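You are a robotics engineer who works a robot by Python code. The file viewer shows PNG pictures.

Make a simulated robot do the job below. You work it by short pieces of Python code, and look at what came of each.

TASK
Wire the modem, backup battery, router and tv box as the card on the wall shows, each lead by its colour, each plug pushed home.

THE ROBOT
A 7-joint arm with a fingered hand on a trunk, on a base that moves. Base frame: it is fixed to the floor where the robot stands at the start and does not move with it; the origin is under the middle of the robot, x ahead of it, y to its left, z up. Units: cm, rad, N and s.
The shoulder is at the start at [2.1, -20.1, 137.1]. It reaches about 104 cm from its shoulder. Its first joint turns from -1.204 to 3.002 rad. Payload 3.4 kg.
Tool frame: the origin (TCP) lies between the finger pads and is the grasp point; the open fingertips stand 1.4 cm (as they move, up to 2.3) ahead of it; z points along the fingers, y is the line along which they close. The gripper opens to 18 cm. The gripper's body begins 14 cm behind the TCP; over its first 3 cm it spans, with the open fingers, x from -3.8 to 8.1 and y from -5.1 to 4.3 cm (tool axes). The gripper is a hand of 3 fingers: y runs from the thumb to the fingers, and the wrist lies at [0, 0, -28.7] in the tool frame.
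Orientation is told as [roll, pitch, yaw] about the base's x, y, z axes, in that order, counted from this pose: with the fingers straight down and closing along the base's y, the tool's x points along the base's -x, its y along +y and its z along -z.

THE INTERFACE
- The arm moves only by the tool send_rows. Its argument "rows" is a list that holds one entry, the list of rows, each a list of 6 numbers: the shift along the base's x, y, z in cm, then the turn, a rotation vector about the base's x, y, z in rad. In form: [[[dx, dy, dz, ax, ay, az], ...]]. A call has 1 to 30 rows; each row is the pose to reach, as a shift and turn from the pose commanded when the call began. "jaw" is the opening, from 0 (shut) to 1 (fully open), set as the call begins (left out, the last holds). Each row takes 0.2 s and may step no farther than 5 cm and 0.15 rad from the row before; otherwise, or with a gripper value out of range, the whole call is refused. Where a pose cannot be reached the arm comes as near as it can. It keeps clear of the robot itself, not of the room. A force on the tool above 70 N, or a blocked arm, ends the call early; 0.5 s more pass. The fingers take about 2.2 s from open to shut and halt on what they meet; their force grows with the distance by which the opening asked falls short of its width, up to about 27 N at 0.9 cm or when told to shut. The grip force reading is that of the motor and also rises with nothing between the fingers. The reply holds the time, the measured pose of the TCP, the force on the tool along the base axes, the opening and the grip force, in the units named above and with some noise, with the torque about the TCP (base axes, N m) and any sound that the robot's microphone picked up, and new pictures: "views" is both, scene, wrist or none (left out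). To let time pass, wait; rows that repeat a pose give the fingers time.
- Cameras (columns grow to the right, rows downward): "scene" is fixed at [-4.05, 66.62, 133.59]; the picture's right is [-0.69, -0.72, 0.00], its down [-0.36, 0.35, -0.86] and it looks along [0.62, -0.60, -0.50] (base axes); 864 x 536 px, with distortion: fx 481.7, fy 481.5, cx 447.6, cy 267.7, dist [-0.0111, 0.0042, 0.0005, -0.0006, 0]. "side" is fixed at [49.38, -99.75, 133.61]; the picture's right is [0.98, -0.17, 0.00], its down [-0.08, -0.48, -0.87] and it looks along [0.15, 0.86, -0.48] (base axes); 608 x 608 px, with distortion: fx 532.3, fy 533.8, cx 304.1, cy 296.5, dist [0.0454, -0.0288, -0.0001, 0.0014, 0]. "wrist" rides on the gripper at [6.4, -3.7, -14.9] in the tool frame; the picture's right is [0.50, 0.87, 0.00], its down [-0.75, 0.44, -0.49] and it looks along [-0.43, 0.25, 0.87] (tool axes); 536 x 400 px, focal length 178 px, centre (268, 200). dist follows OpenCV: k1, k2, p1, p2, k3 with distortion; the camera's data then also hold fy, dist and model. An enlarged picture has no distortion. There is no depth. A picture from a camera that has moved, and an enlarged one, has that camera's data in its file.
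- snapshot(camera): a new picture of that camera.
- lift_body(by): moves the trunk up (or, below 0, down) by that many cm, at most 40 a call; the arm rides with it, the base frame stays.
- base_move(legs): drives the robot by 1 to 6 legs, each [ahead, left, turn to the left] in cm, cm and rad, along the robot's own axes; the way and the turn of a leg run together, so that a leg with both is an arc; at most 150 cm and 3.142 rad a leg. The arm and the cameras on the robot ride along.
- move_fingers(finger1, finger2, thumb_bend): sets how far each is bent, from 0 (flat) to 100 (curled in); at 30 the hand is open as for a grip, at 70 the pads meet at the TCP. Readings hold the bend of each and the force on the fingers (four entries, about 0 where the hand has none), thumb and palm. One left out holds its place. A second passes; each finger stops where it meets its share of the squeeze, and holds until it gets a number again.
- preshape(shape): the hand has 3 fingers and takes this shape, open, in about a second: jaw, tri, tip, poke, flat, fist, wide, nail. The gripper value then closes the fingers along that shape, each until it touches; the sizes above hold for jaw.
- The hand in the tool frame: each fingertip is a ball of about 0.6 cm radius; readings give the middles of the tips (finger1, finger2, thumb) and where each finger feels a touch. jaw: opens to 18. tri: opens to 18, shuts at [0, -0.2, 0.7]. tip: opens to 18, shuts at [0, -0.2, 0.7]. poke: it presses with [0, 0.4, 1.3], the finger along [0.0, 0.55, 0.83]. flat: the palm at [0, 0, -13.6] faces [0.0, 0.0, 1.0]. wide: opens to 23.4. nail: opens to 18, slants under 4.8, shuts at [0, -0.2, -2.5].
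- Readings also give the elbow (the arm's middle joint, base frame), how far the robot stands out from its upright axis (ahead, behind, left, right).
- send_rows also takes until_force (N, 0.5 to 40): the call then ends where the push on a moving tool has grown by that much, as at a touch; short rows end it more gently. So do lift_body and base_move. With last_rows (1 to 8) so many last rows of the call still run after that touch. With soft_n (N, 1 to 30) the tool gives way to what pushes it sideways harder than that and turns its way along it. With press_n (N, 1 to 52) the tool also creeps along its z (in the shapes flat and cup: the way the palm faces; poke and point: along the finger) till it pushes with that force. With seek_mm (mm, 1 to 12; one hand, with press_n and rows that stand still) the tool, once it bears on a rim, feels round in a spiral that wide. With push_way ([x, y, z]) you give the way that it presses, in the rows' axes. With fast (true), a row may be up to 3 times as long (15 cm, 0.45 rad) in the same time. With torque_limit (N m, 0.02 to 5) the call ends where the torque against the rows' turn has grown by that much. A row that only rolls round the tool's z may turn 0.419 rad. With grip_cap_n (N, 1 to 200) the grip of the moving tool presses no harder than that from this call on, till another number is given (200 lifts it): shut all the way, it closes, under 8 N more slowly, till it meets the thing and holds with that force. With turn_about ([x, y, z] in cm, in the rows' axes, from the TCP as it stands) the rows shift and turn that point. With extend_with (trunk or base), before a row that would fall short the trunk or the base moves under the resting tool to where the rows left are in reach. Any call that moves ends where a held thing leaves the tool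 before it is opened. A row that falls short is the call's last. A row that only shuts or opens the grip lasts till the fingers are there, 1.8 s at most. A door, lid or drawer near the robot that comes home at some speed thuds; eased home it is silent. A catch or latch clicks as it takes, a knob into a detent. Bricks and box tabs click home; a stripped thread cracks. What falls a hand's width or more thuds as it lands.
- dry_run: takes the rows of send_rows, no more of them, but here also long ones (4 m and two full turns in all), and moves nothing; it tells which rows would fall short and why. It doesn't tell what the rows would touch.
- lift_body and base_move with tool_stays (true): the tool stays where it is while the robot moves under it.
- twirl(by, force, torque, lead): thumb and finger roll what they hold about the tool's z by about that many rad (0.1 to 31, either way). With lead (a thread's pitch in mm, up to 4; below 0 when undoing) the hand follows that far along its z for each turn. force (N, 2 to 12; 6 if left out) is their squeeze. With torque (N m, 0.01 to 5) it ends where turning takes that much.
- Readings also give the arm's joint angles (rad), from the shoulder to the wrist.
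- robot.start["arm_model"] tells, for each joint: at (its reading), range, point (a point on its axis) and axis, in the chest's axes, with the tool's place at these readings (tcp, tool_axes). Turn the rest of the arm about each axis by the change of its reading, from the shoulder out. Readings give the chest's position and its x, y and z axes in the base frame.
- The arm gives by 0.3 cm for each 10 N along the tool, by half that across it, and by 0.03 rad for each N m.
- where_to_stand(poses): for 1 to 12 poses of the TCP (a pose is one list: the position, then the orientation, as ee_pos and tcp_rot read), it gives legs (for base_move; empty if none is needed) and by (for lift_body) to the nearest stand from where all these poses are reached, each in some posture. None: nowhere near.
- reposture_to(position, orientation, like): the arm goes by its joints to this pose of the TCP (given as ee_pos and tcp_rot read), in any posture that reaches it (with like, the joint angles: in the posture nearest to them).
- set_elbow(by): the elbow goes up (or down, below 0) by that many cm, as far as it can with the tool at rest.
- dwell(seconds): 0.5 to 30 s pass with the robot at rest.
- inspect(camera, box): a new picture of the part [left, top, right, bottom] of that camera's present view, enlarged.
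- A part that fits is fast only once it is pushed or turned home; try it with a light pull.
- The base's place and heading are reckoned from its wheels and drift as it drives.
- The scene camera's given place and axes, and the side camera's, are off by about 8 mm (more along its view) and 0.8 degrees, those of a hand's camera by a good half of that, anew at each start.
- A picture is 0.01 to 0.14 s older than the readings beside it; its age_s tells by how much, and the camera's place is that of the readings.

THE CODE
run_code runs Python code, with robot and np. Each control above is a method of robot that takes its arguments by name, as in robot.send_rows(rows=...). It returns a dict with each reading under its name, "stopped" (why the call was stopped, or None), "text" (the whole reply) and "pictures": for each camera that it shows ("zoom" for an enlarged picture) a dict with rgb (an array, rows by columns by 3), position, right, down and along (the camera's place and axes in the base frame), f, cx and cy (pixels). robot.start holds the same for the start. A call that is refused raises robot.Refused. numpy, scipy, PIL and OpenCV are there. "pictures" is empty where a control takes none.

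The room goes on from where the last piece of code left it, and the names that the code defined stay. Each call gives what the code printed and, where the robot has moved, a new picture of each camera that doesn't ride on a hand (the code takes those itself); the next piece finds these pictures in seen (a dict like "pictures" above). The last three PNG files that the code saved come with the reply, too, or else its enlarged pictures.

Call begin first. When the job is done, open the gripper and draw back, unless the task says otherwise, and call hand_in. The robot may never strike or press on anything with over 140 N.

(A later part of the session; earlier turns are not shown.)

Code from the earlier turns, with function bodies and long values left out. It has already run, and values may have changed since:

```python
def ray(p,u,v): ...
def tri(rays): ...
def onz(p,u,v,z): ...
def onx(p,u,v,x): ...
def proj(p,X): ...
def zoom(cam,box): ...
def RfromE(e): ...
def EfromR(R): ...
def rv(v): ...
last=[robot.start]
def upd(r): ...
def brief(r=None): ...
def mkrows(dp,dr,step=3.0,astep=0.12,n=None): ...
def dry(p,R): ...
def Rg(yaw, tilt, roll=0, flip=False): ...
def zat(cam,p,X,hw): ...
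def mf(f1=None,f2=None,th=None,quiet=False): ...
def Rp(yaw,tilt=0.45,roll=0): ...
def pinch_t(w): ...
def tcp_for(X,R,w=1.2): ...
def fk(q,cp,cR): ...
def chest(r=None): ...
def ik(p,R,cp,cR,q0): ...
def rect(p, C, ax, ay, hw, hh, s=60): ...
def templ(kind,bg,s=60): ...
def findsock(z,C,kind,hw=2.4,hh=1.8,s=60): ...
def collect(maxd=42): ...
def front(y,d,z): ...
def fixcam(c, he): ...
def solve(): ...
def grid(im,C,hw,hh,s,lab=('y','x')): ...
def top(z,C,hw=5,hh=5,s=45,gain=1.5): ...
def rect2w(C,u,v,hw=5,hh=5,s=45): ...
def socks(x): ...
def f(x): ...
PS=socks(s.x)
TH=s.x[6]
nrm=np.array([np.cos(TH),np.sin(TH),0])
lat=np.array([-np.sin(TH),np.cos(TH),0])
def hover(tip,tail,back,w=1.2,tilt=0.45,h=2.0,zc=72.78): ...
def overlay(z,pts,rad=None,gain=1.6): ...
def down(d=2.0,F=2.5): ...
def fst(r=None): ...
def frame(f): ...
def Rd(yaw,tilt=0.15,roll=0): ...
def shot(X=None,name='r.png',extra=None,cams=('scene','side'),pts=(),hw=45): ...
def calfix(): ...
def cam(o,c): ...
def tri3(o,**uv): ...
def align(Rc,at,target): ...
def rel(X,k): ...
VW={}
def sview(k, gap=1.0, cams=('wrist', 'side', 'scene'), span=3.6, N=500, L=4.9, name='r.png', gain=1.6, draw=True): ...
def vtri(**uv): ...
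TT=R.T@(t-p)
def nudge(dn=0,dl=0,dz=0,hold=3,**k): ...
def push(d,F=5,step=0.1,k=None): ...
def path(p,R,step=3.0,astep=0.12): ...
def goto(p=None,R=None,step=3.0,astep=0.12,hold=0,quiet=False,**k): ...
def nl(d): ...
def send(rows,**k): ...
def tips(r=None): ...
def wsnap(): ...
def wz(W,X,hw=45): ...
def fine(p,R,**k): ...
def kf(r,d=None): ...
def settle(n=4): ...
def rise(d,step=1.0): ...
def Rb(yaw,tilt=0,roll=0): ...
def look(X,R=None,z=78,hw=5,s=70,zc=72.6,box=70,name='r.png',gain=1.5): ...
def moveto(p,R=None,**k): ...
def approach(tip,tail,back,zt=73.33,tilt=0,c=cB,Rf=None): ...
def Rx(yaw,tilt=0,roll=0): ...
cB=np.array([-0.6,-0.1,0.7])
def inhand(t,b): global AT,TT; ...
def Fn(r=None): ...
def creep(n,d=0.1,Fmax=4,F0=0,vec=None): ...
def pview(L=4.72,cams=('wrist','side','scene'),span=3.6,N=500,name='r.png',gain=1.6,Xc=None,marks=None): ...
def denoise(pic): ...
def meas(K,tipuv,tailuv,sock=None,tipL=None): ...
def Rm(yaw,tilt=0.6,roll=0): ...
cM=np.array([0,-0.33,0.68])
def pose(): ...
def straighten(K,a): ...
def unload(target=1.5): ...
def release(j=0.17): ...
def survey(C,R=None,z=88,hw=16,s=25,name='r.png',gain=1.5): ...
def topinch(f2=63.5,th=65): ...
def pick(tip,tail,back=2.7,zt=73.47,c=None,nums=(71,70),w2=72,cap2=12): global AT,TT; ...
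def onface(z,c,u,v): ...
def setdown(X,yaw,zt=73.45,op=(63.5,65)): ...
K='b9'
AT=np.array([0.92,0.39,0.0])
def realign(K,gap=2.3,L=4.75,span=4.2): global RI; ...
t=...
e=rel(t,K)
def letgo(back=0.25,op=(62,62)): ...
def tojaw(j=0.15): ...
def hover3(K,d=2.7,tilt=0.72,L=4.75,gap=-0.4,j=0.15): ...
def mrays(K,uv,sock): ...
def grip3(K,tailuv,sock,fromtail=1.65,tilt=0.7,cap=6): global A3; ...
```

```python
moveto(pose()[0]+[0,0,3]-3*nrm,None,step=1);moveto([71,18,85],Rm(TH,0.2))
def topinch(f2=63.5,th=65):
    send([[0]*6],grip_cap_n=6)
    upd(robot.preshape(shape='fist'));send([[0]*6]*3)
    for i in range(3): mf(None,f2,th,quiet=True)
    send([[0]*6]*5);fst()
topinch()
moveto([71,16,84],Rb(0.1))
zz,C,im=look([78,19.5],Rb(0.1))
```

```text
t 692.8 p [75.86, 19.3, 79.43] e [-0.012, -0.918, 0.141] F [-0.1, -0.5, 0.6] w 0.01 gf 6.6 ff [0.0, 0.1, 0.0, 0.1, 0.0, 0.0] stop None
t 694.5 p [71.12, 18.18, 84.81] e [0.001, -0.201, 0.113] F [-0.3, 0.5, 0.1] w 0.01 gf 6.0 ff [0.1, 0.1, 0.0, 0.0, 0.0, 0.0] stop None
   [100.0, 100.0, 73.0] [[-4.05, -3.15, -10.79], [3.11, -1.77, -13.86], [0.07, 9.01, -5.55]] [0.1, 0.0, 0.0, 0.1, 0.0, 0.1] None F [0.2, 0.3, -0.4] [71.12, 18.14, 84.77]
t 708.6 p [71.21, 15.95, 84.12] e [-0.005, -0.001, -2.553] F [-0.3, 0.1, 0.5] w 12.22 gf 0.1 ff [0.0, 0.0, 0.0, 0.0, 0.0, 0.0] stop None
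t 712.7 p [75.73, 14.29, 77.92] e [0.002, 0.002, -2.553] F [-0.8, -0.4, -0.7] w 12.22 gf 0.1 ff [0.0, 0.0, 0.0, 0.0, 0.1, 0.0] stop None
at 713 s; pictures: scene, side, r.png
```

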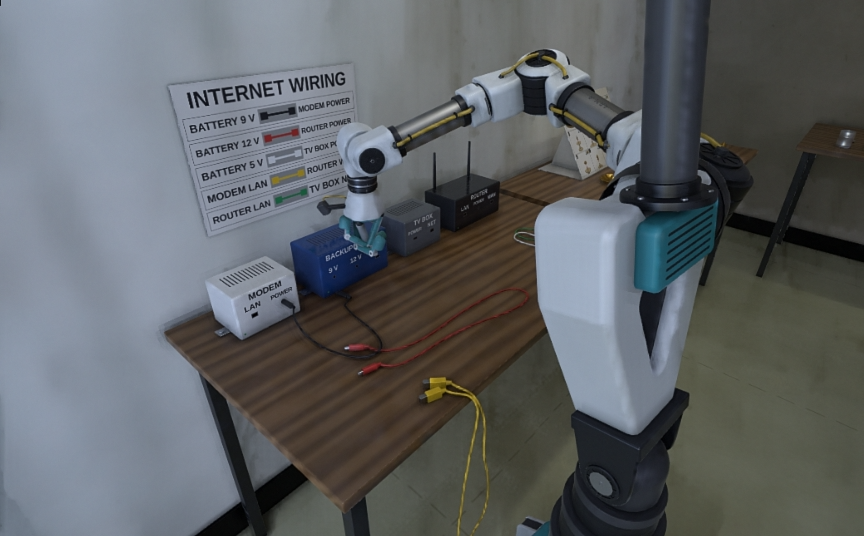

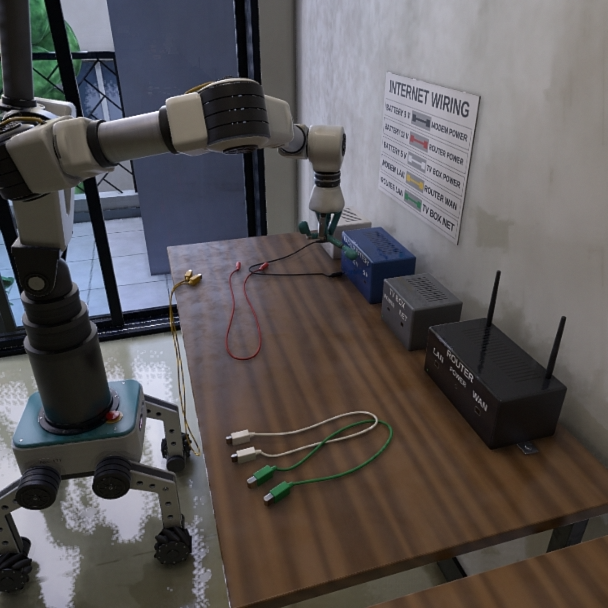

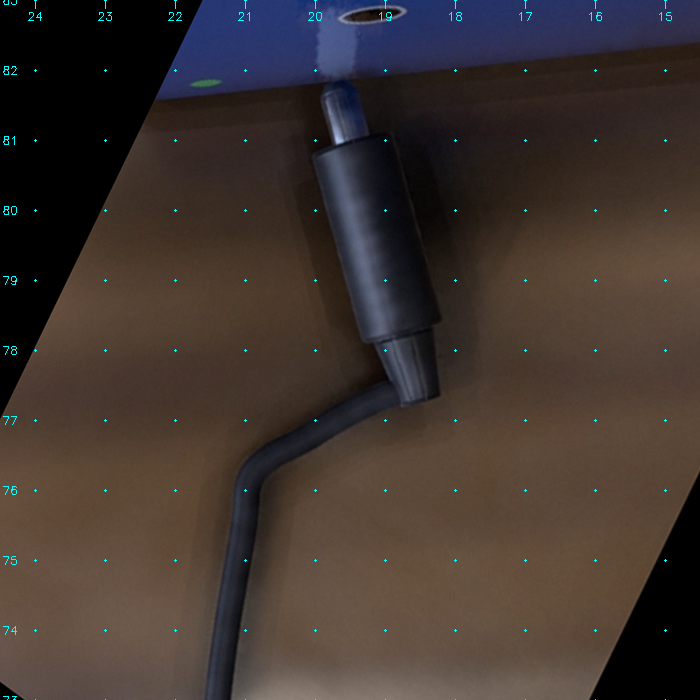

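```python
rise(4,1);moveto([68,16,85],None);fst()
upd(robot.preshape(shape='jaw'));send([[0]*6]*5);fst()
send([[0]*6]*3,jaw=0.4);fst()
for i in range(3): mf(100,60,60,quiet=True)
send([[0]*6]*5);fst()
```

```text
t 715.3 p [68.2, 16.03, 84.97] e [0.003, 0.004, -2.553] F [-0.3, -0.9, 0.3] w 12.22 gf 0.0 ff [0.0, 0.1, 0.1, 0.1, 0.0, 0.0] stop None
   [100.0, 100.0, 73.0] [[-4.05, -3.15, -10.79], [3.11, -1.77, -13.86], [0.07, 9.01, -5.55]] [0.0, 0.1, 0.1, 0.1, 0.0, 0.0] None F [-0.3, -0.9, 0.3] [68.2, 16.03, 84.97]
   [30.0, 30.0, 30.0] [[8.43, 4.85, 0.68], [-8.27, 4.79, 0.64], [0.0, -9.68, 0.71]] [0.0, 0.1, 0.0, 0.0, 0.0, 0.1] None F [-0.6, 0.3, -0.5] [68.22, 16.02, 84.96]
   [54.0, 54.0, 54.0] [[3.65, 2.12, 0.82], [-3.62, 2.11, 0.69], [0.02, -4.3, 0.75]] [0.0, 0.0, 0.0, 0.0, 0.0, 0.1] None F [-0.1, -0.3, 0.1] [68.22, 16.02, 84.96]
   [92.0, 60.0, 60.0] [[-3.84, -2.21, -4.38], [-2.51, 1.49, 0.79], [0.03, -2.82, 0.69]] [0.0, 0.0, 0.0, 0.1, 0.0, 0.0] None F [0.7, -0.2, -0.2] [68.22, 16.03, 84.96]
at 726 s; pictures: scene, side
```

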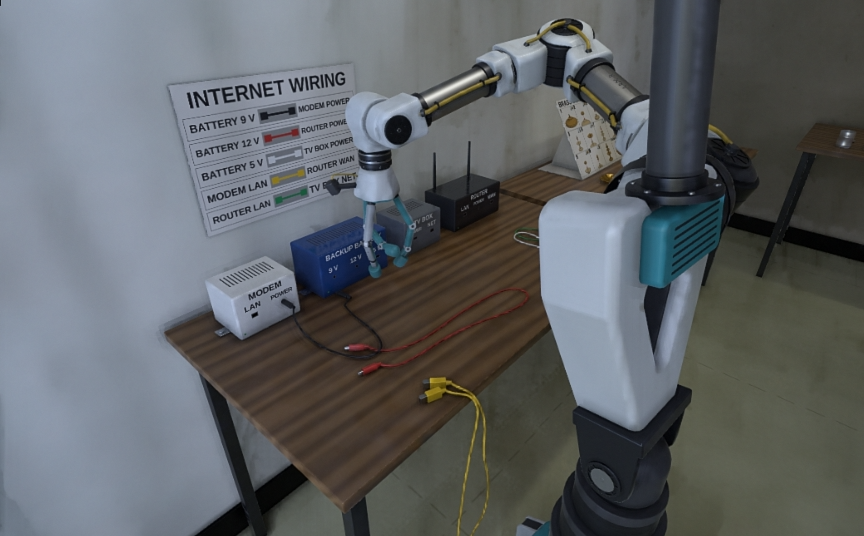

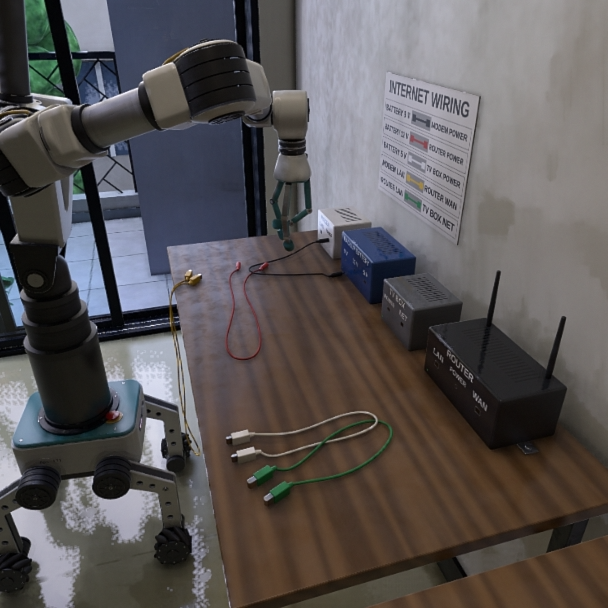

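```python
def topinch(f2=63.5,th=65):
    send([[0]*6],grip_cap_n=20)
    for i in range(5):
        mf(100,60,60,quiet=True)
        if last[0]['fingertips'][0][2]<-6.7: break
    upd(robot.preshape(shape='fist'));fst()
    for i in range(8):
        mf(None,f2,th,quiet=True);T=np.array(last[0]['fingertips'])
        if abs(last[0]['bend'][1]-f2)<1.6 and abs(last[0]['bend'][2]-th)<1.6 and T[1,2]>0.5 and T[2,2]>0.5: break
    send([[0]*6]*3,grip_cap_n=6);fst();T=np.array(last[0]['fingertips'])
    assert T[0,2]<-15 and T[1,2]>0.4 and T[2,2]>0.4,'pinch shape not reached'
topinch()
```

```text
[100.0, 100.0, 70.0] [[-2.48, -1.11, -18.65], [3.86, -3.23, -8.41], [0.0, 5.91, -1.1]] [0.0, 0.0, 0.1, 0.1, 0.0, 0.1] None F [-0.7, -0.1, 0.3] [68.22, 16.02, 84.97]
   [100.0, 63.0, 64.0] [[-2.47, -1.18, -18.74], [-1.91, 1.11, 0.71], [-0.07, -1.78, 0.73]] [0.0, 0.0, 0.0, 0.0, 0.0, 0.0] None F [-0.5, -0.7, -0.9] [68.22, 16.02, 84.96]
at 734 s; pictures: scene, side
```

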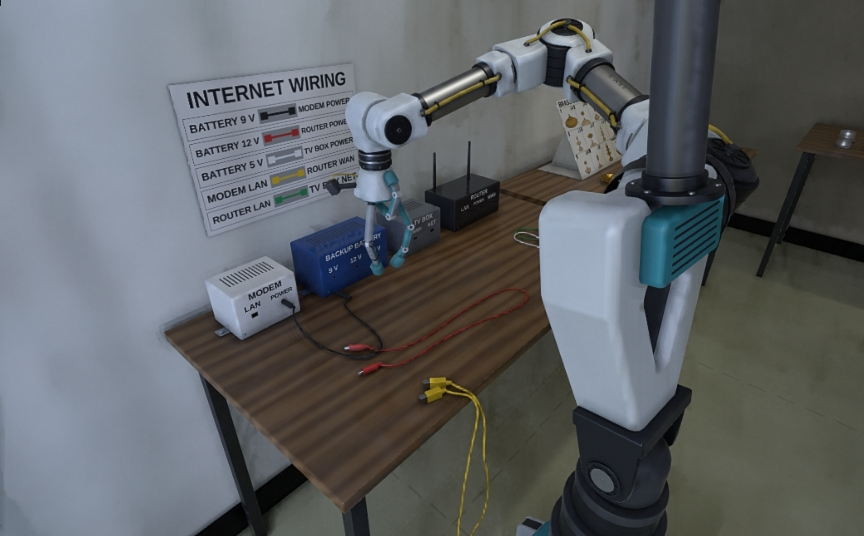

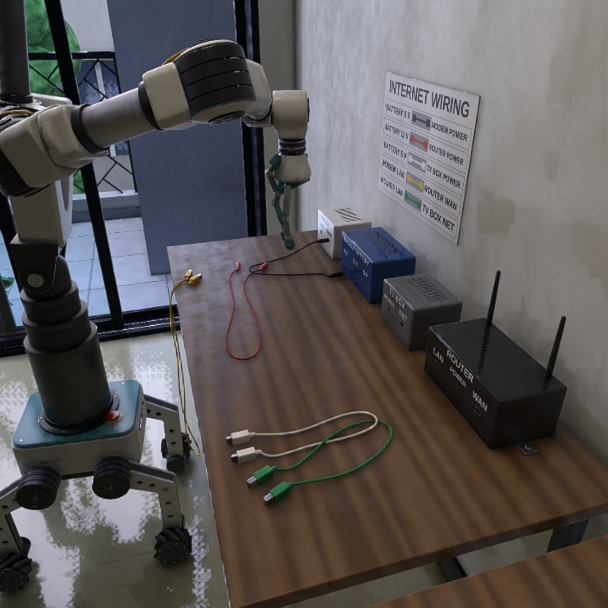

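```python
def pick(tip,tail,back=2.7,zt=73.45,c=None,nums=(71,70),w2=72,cap2=12,away=0):
    global TT,AT
    c=cB if c is None else c
    G,R,p=approach(tip,tail,back,zt=zt,c=c);fst()
    mf(None,*nums,quiet=True);fst();upd(robot.dwell(seconds=1));fst()
    moveto(pose()[0]+[0,0,1.0]-away*nrm,None,step=0.25);fst()
    if cap2: send([[0]*6]*2,grip_cap_n=cap2);mf(None,w2,None,quiet=True);upd(robot.dwell(seconds=1));fst()
    AT=np.array([0.89,0.45,0.0]);TT=c+back*AT+[0,0,0.22]
pick((81.83,19.7),(77.3,18.5),back=2.6,away=1.2)
RI=align(pose()[1],AT,nrm)
moveto(pose()[0]-2*nrm+[0,0,2],None,step=1);moveto(PS[K]-2.6*nrm-RI@TT,RI,step=1);settle(2);sview(K,2.6,L=4.75,span=4.2)
```

```text
t 739.0 p [80.04, 19.55, 73.5] e [0.001, -0.005, -2.386] F [0.7, -0.6, 0.1] w 18.04 gf 0.1 ff [0.0, 0.0, 0.1, 0.0, 0.1, 0.1] stop None
   [100.0, 63.0, 64.0] [[-2.47, -1.18, -18.74], [-1.91, 1.11, 0.71], [-0.07, -1.78, 0.73]] [0.0, 0.0, 0.1, 0.0, 0.1, 0.1] None F [0.7, -0.6, 0.1] [80.04, 19.55, 73.5]
   [100.0, 67.0, 69.0] [[-2.47, -1.18, -18.74], [-1.12, 0.79, 0.85], [-0.03, -1.0, 0.78]] [0.1, 2.9, 0.1, 0.1, 4.9, 0.1] [None, [-0.84, 0.38, 0.86], [-0.13, -0.8, 1.0]] F [-1.9, 0.3, 3.2] [79.89, 19.57, 73.37]
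   [100.0, 67.0, 69.0] [[-2.47, -1.18, -18.74], [-1.01, 0.79, 0.79], [-0.03, -1.0, 0.78]] [0.0, 2.9, 0.0, 0.0, 5.5, 0.0] [None, [-0.92, 0.43, 0.83], [-0.1, -0.7, 0.97]] F [-1.1, 0.8, 2.4] [79.88, 19.56, 73.38]
t 743.1 p [78.76, 19.37, 74.4] e [-0.001, -0.003, -2.385] F [-0.6, 0.6, -0.1] w 18.11 gf 3.0 ff [0.0, 3.2, 0.0, 0.0, 3.2, 0.1] stop None
   [100.0, 67.0, 69.0] [[-2.47, -1.18, -18.74], [-1.15, 0.89, 0.8], [-0.05, -0.91, 0.8]] [0.0, 3.2, 0.0, 0.0, 3.2, 0.1] [None, [-0.77, 0.52, 0.85], [-0.15, -0.46, 0.8]] F [-0.6, 0.6, -0.1] [78.76, 19.37, 74.4]
   [100.0, 67.0, 70.0] [[-2.47, -1.18, -18.74], [-1.03, 0.95, 0.75], [0.01, -0.71, 0.86]] [0.0, 6.3, 0.1, 0.0, 5.8, 0.0] [None, [-0.85, 0.48, 0.89], [-0.19, -0.39, 0.86]] F [0.4, 1.0, -0.3] [78.73, 19.38, 74.39]
t 747.1 p [76.78, 19.05, 76.52] e [-0.001, -0.002, -2.383] F [-0.4, 1.0, 0.0] w 18.04 gf 5.9 ff [0.0, 6.3, 0.1, 0.0, 5.8, 0.1] stop None
t 748.0 p [77.39, 19.3, 77.59] e [0.002, -0.002, -2.567] F [-0.5, -0.9, 0.5] w 18.04 gf 5.3 ff [0.0, 6.3, 0.0, 0.1, 5.8, 0.0] stop None
wrist socket seen at [-0.   -0.12 -0.23] 0.72 True
side socket seen at [ 0.   -0.1   0.03] 0.84 True
scene socket seen at [-0.    0.02 -0.01] 0.4 False
at 750 s; pictures: scene, side, r.png
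```

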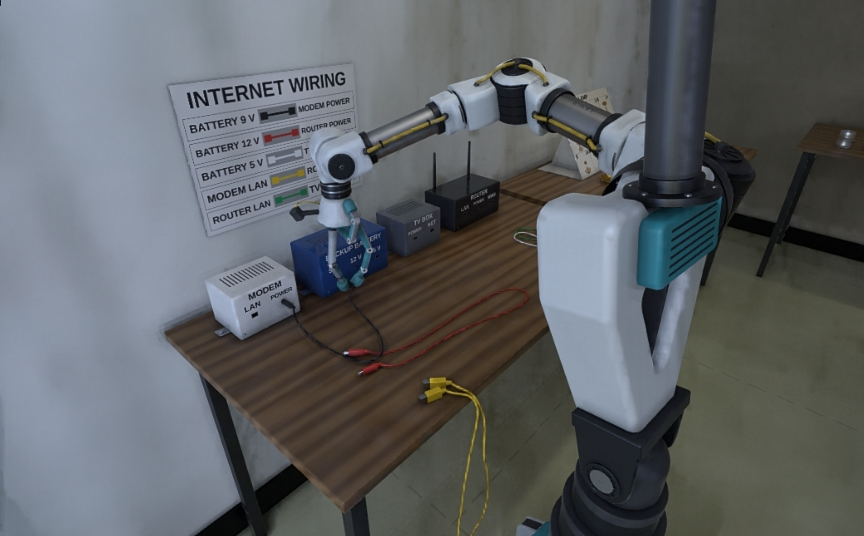

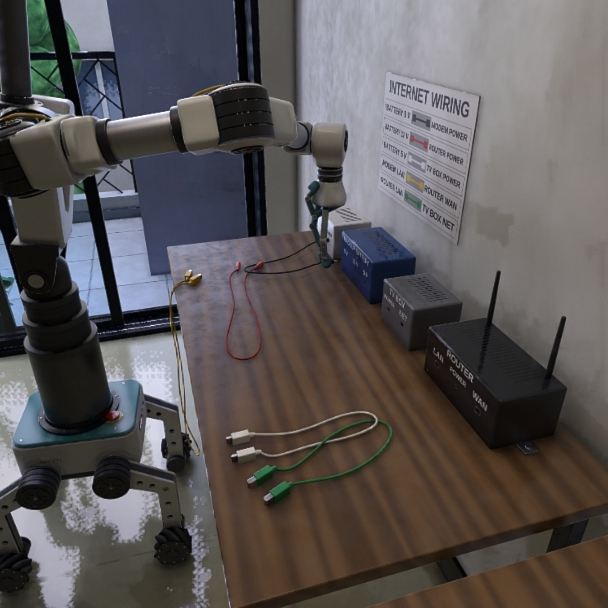

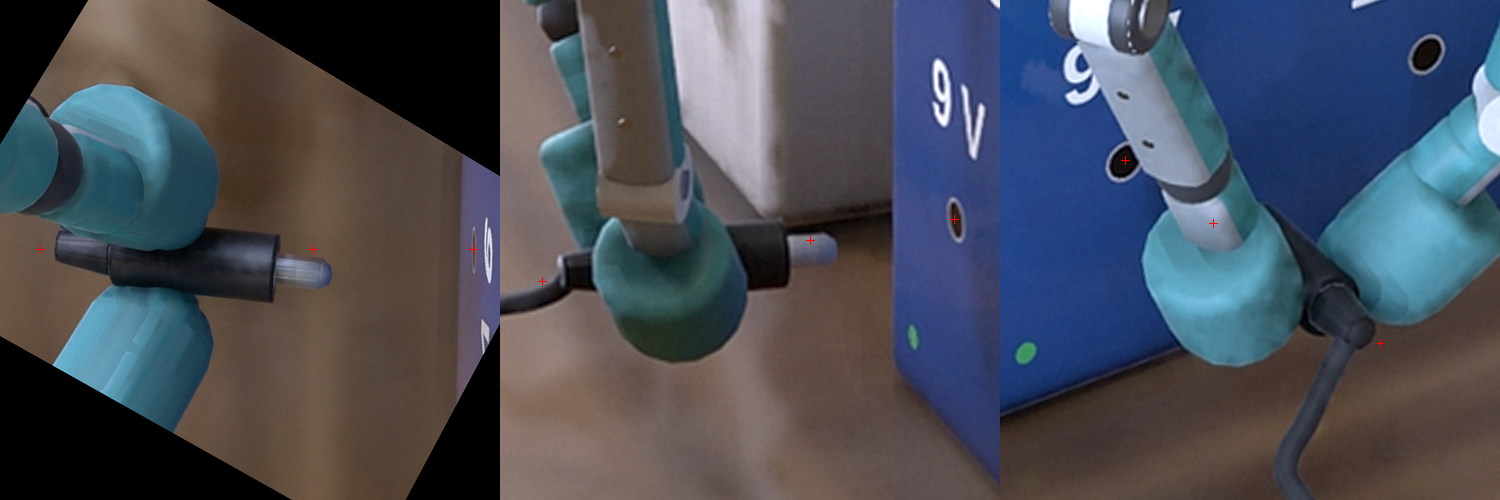

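```python
t,b=meas(K,dict(wrist=(332,274),side=(838,249)),dict(wrist=(56,245),side=(563,272),scene=(1358,333)),dict(wrist=(474,250),side=(957,220),scene=(1123,162)))
realign(K)
```

```text
tip [-2.31 -0.43  0.01] [0.0, 0.0] tail [-7.01  0.13  0.09] [0.02, 0.02, 0.02] yaw,pitch deg [-6.85 -1.  ]
tip [1.84 1.56 0.91] dir [0.83 0.55 0.02] len 4.73
t 750.9 p [77.34, 19.43, 77.51] e [0.012, 0.016, -2.453] F [0.3, 0.5, -0.3] w 18.04 gf 5.8 ff [0.1, 6.2, 0.1, 0.0, 5.8, 0.0] stop None
wrist socket seen at [-0.   -0.3  -0.61] 0.82 True
side socket seen at [-0.   -0.09  0.02] 0.84 True
scene socket seen at [0.   0.01 0.  ] 0.37 False
at 751 s; pictures: scene, side, r.png
```

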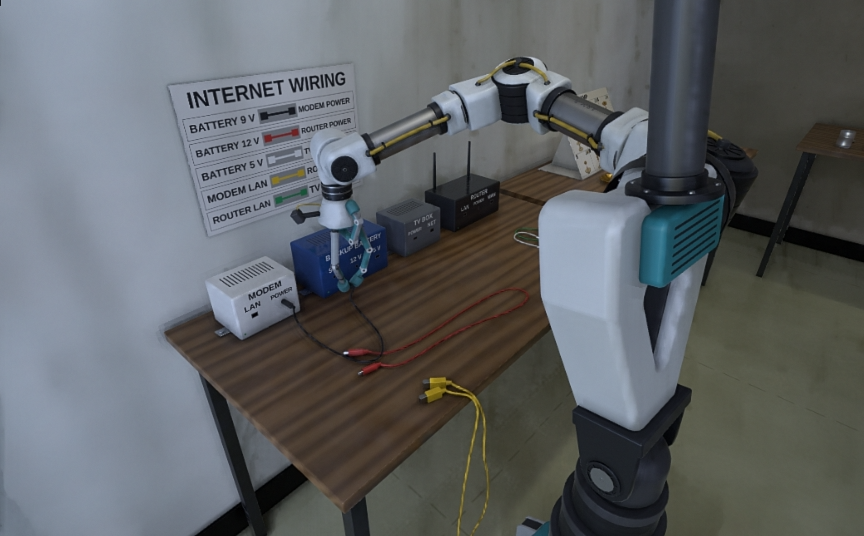

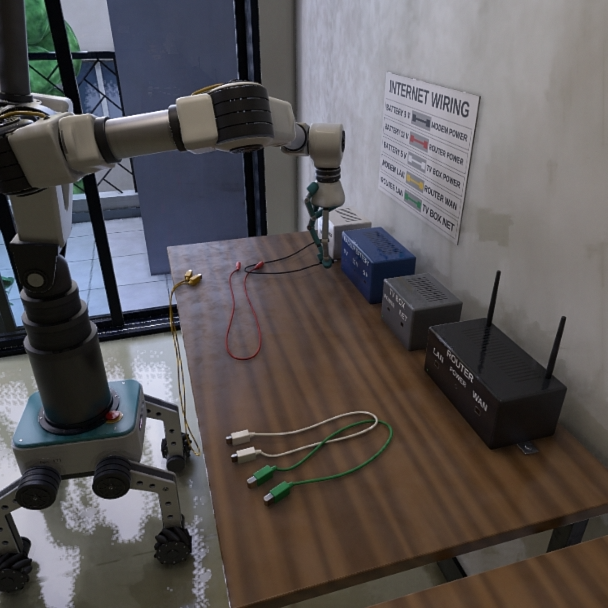

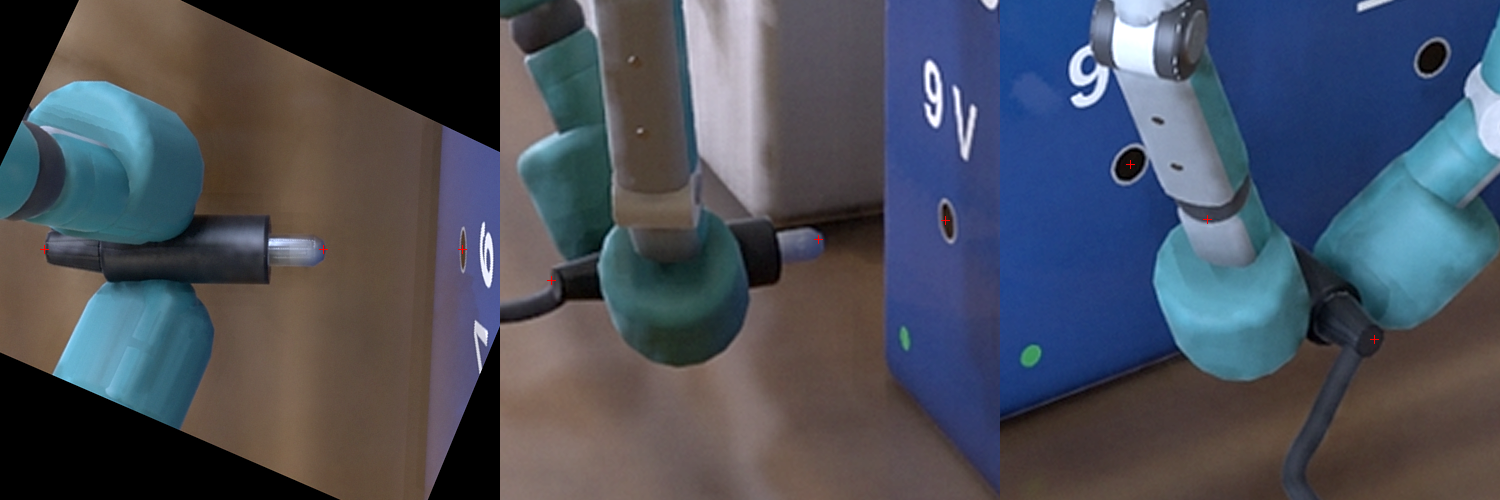

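```python
t,b=meas(K,dict(wrist=(325,252),side=(825,241)),dict(wrist=(46,248),side=(556,282),scene=(1370,340)),dict(wrist=(463,249),side=(948,221),scene=(1129,165)))
e=rel(t,K);nudge(-e[0]-0.1,-e[1],-e[2])
creep(9,0.1,3.0)
send([[0]*6]*3,grip_cap_n=20);fst()
mf(None,74,None,quiet=True);fst();upd(robot.dwell(seconds=1));fst();print(Fn())
sview(K,-0.5,L=4.75,draw=False)
```

```text
tip [-2.26 -0.06  0.  ] [0.01, 0.01] tail [-7.01  0.01 -0.02] [0.02, 0.02, 0.02] yaw,pitch deg [-0.87  0.31]
tip [1.88 1.62 0.91] dir [0.83 0.56 0.01] len 4.75
t 753.9 p [79.49, 19.64, 77.52] e [0.012, 0.016, -2.455] F [0.3, 0.8, 0.0] w 18.04 gf 5.9 ff [0.1, 6.4, 0.0, 0.0, 5.8, 0.0] stop None
0.1 F [-0.32 -0.07  0.  ] [[-1.03, 0.95, 0.75], [0.01, -0.71, 0.86]] [0.0, 6.2, 5.8]  
0.2 F [0.06 0.04 0.19] [[-1.09, 0.82, 0.79], [-0.01, -0.67, 0.67]] [0.0, 6.1, 5.6]  
0.3 F [-1.05  0.27 -0.15] [[-1.09, 0.82, 0.79], [-0.01, -0.67, 0.67]] [0.1, 6.1, 5.7]  
0.4 F [-1.55  0.5  -0.6 ] [[-1.2, 0.81, 0.8], [-0.11, -0.75, 0.79]] [0.1, 6.1, 5.9]  
0.5 F [-2.64  0.27  0.04] [[-1.2, 0.81, 0.8], [-0.11, -0.75, 0.79]] [0.0, 6.1, 5.8]  
0.6 F [-2.66  0.65  0.1 ] [[-1.2, 0.81, 0.8], [-0.11, -0.75, 0.79]] [0.1, 6.0, 5.9]  
0.7 F [-3.24  0.7   0.18] [[-1.15, 0.7, 0.84], [-0.11, -0.75, 0.79]] [0.0, 5.9, 6.0]  
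   [100.0, 66.0, 70.0] [[-2.47, -1.18, -18.74], [-1.36, 0.7, 0.89], [0.05, -0.71, 0.68]] [0.1, 5.9, 0.1, 0.0, 6.7, 0.0] [None, [-1.07, 0.32, 0.86], [-0.13, -0.45, 0.9]] F [-3.1, 0.7, 0.6] [80.06, 20.03, 77.54]
   [100.0, 67.0, 70.0] [[-2.47, -1.18, -18.74], [-1.09, 0.88, 0.78], [-0.03, -0.66, 0.78]] [0.0, 7.7, 0.0, 0.1, 7.4, 0.0] [None, [-1.03, 0.53, 0.96], [-0.29, -0.42, 0.83]] F [-5.0, -0.1, 0.3] [80.08, 19.88, 77.54]
   [100.0, 67.0, 70.0] [[-2.47, -1.18, -18.74], [-1.09, 0.88, 0.78], [-0.03, -0.66, 0.78]] [0.0, 7.8, 0.0, 0.1, 7.5, 0.0] [None, [-0.94, 0.53, 0.95], [-0.26, -0.42, 0.91]] F [-5.2, -0.4, 0.7] [80.08, 19.88, 77.53]
[-4.37  0.46 -0.01]
wrist socket seen at [-0.    0.05  0.34] 0.04 False
side socket seen at [-0.   -0.08  0.02] 0.33 False
scene socket seen at [ 0.   -0.    0.49] 0.15 False
at 762 s; pictures: scene, side, r.png
```

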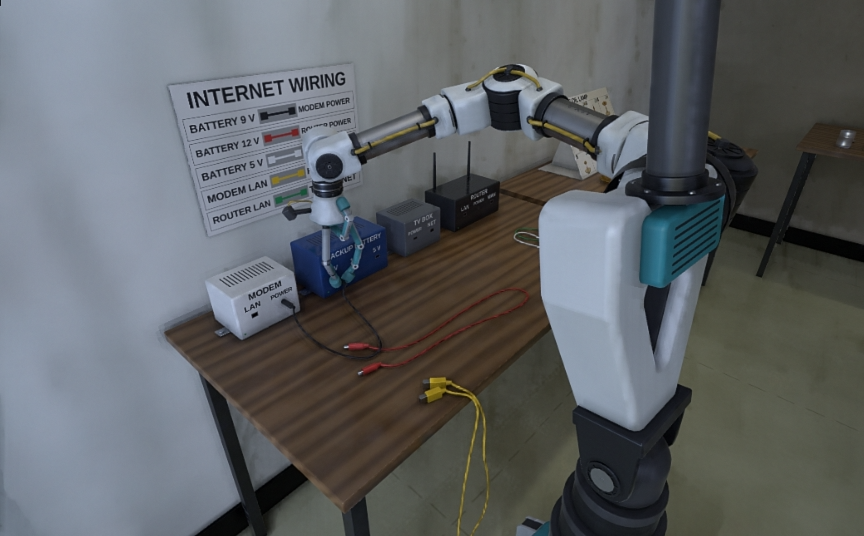

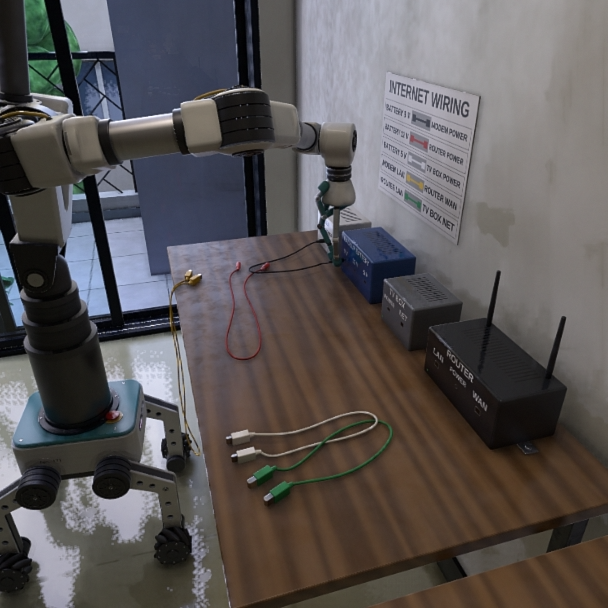

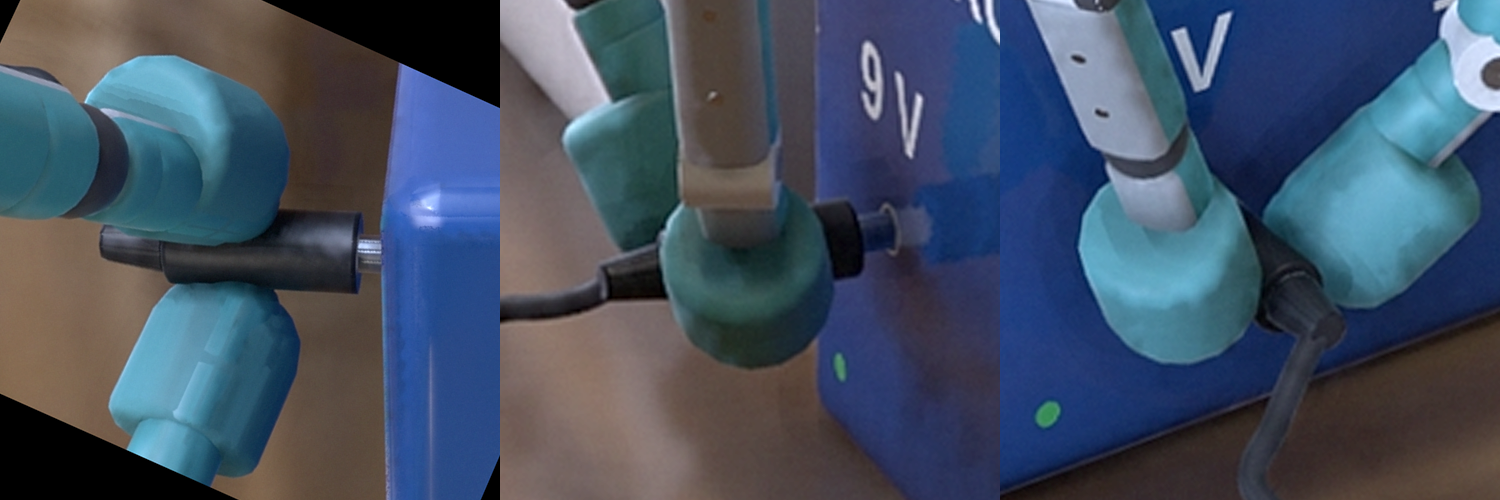

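```python
nudge(0,-0.08,0)
send([[0]*6]*2,grip_cap_n=26)
mf(None,78,None,quiet=True);fst();upd(robot.dwell(seconds=1));fst();print(Fn())
sview(K,-0.5,L=4.75,draw=False)
```

```text
t 763.4 p [80.08, 19.89, 77.53] e [0.01, 0.014, -2.455] F [-4.7, -0.6, 1.4] w 18.08 gf 7.7 ff [0.0, 7.9, 0.0, 0.1, 7.5, 0.0] stop None
   [100.0, 67.0, 70.0] [[-2.47, -1.18, -18.74], [-1.07, 0.87, 0.76], [0.03, -0.67, 0.74]] [0.0, 10.3, 0.0, 0.0, 9.8, 0.0] [None, [-0.81, 0.5, 0.87], [-0.14, -0.38, 0.93]] F [-4.2, -0.6, 0.1] [80.11, 19.78, 77.49]
   [100.0, 67.0, 70.0] [[-2.47, -1.18, -18.74], [-1.07, 0.87, 0.76], [-0.02, -0.57, 0.69]] [0.1, 10.3, 0.0, 0.0, 9.8, 0.0] [None, [-0.84, 0.59, 0.82], [-0.25, -0.33, 0.93]] F [-4.1, -0.1, 0.0] [80.09, 19.79, 77.48]
[-4.02 -0.24  0.51]
wrist socket seen at [-0.   -0.46  0.36] 0.03 False
side socket seen at [ 0.   -0.08  0.02] 0.32 False
scene socket seen at [ 0.   -0.12  0.49] 0.16 False
at 767 s; pictures: scene, side, r.png
```

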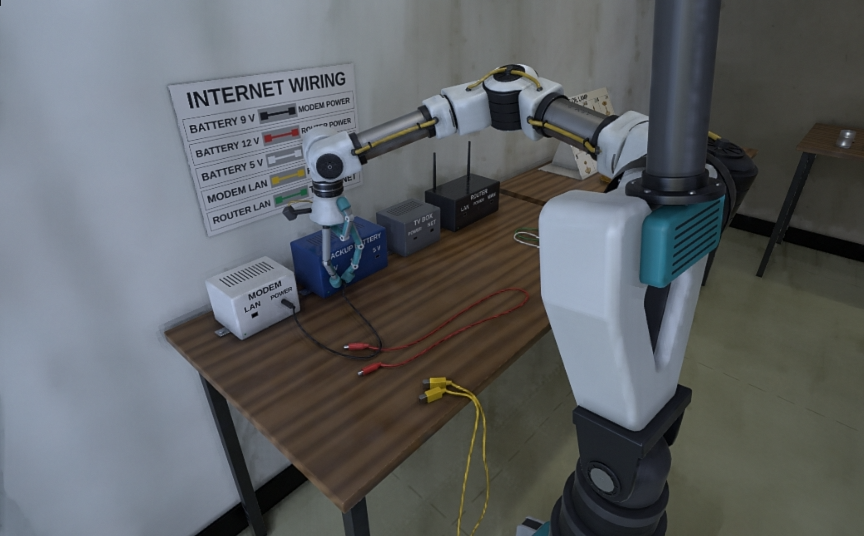

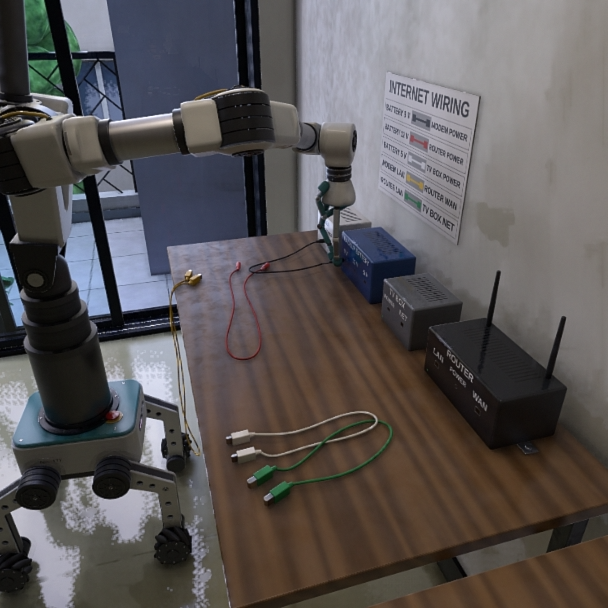

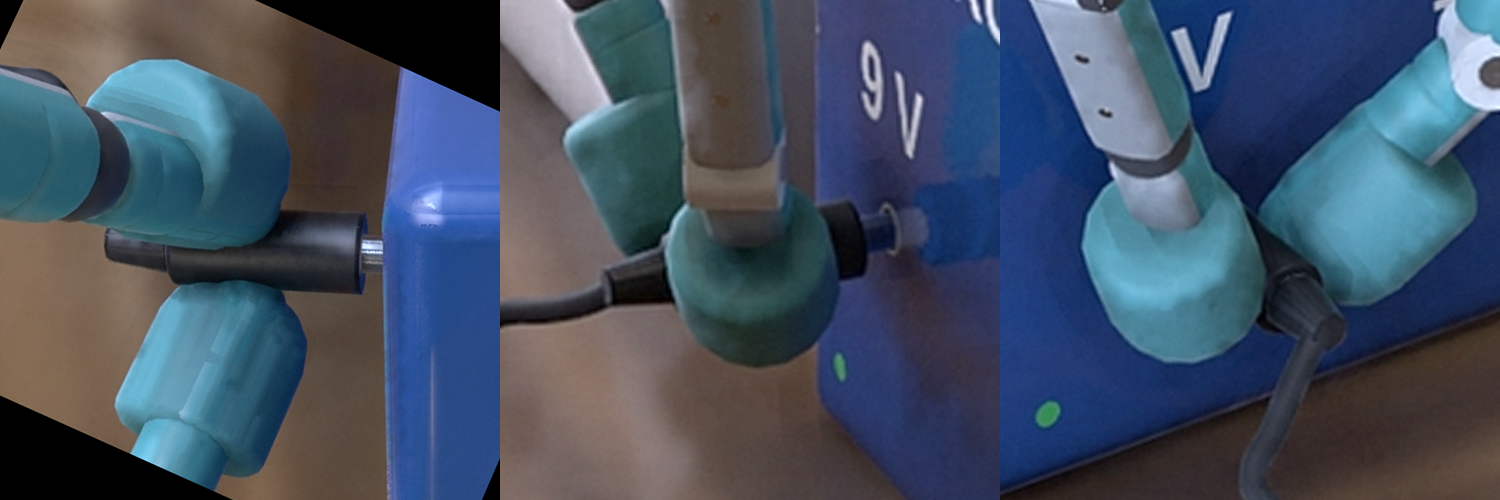

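```python
mf(None,82,None,quiet=True);fst();upd(robot.dwell(seconds=1));fst();print(Fn())
def pushhome(n=10,d=0.1,Fmax=13,after=2,Fside=2.2):
    snap=None
    for i in range(n):
        r=send([list(map(float,np.r_[d*nrm,0,0,0]))]*3);F=Fn()
        snd=[l for l in r['text'].split('\n') if 'heard' in l]
        print(round((i+1)*d,2),'F',F,r['fingertips'][1:],[r['finger forces'][j] for j in (0,1,4)],r['stopped'] or '',snd or '')
        if snd and snap is None: snap=i
        if r['stopped'] or -F[0]>Fmax or np.hypot(F[1],F[2])>Fside or (snap is not None and i>=snap+after): break
    return snap
pushhome(7,0.1,11.5,1);sview(K,-0.7,L=4.75,draw=False)
```

```text
[100.0, 68.0, 70.0] [[-2.47, -1.18, -18.74], [-0.71, 0.7, 0.77], [-0.02, -0.57, 0.69]] [0.0, 9.7, 0.0, 0.0, 8.1, 0.0] [None, [-0.73, 0.33, 1.12], [-0.23, -0.34, 1.0]] F [-4.6, -0.5, 0.3] [80.14, 19.8, 77.54]
   [100.0, 68.0, 70.0] [[-2.47, -1.18, -18.74], [-0.71, 0.7, 0.77], [-0.02, -0.57, 0.69]] [0.0, 9.8, 0.0, 0.0, 8.3, 0.0] [None, [-0.73, 0.34, 1.03], [-0.16, -0.38, 0.93]] F [-3.4, -1.2, 1.1] [80.13, 19.8, 77.54]
[-3.35 -0.57  1.16]
0.1 F [-4.4  -0.37  1.16] [[-0.71, 0.7, 0.77], [-0.02, -0.57, 0.69]] [0.1, 9.5, 8.1]  
0.2 F [-7.01 -0.07  0.88] [[-0.91, 0.6, 0.7], [-0.01, -0.68, 0.7]] [0.0, 9.5, 8.8]  
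0.3 F [-7.84 -0.61  1.45] [[-0.91, 0.6, 0.7], [-0.01, -0.68, 0.7]] [0.0, 9.4, 9.0]  
0.4 F [-7.95  0.07  1.42] [[-0.88, 0.57, 0.72], [-0.01, -0.68, 0.7]] [0.0, 9.6, 9.2]  
0.5 F [-7.68 -0.77  1.82] [[-0.94, 0.51, 0.66], [-0.01, -0.68, 0.7]] [0.1, 9.7, 9.3]  
0.6 F [-5.54 -2.29  3.61] [[-0.73, 0.28, 0.44], [-0.01, -0.87, 0.78]] [0.0, 10.5, 7.3]  
wrist socket seen at [ 0.    0.52 -0.07] 0.07 False
side socket seen at [-0.   -0.08  0.02] 0.33 False
scene socket seen at [ 0.  -0.6  0.8] 0.13 False
at 774 s; pictures: scene, side, r.png
```

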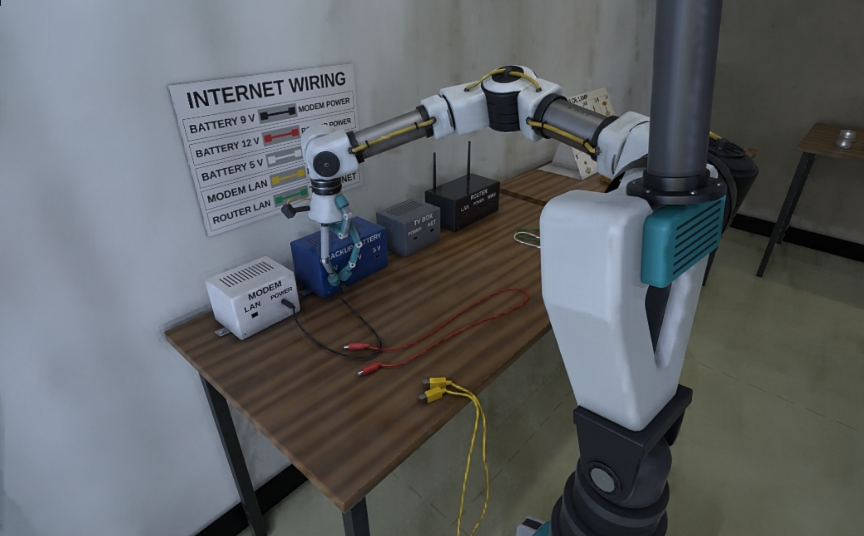

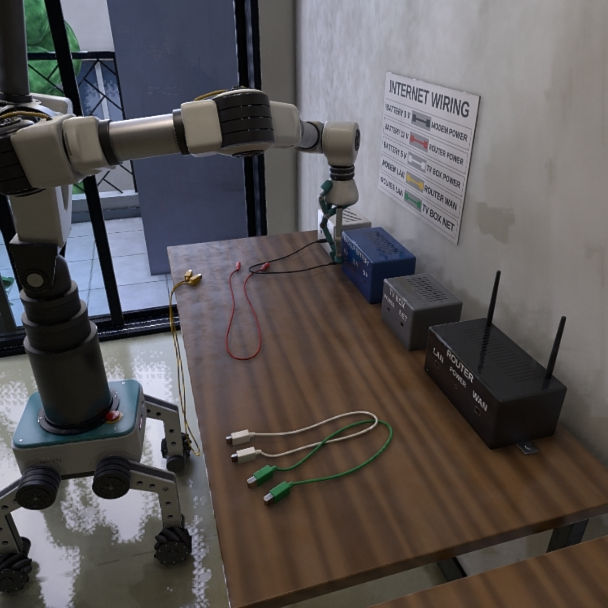

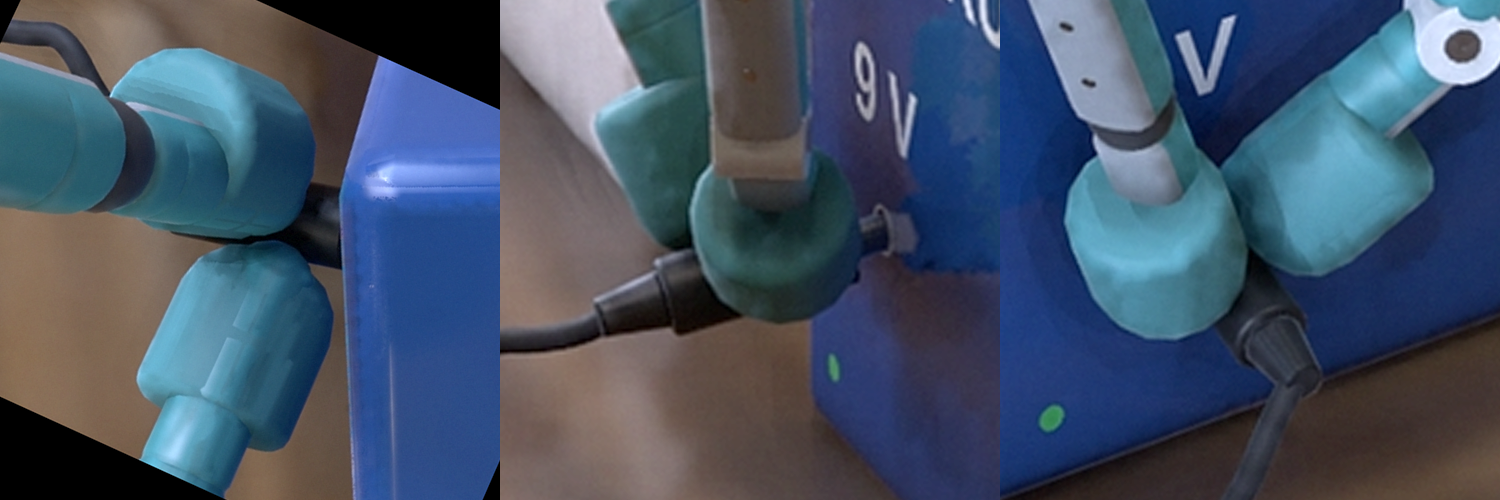

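```python
mf(None,60,60,quiet=True);fst()
upd(robot.dwell(seconds=1));sview(K,-0.5,L=4.75,name='r1.png')
upd(robot.dwell(seconds=8));sview(K,-0.5,L=4.75,name='r2.png')
```

```text
[100.0, 60.0, 60.0] [[-2.47, -1.18, -18.74], [-2.44, 1.43, 0.7], [0.0, -2.92, 0.71]] [0.1, 0.1, 0.0, 0.1, 0.1, 0.1] None F [-0.4, 0.1, -0.3] [80.83, 19.87, 77.53]
wrist socket seen at [-0.    0.48 -0.31] 0.09 False
side socket seen at [ 0.   -0.09  0.02] 0.22 False
scene socket seen at [-0.    0.01  0.01] 0.16 False
wrist socket seen at [-0.    0.47 -0.28] 0.07 False
side socket seen at [ 0.   -0.09  0.02] 0.22 False
scene socket seen at [-0.    0.01  0.01] 0.16 False
at 785 s; pictures: scene, side, r1.png, r2.png
```

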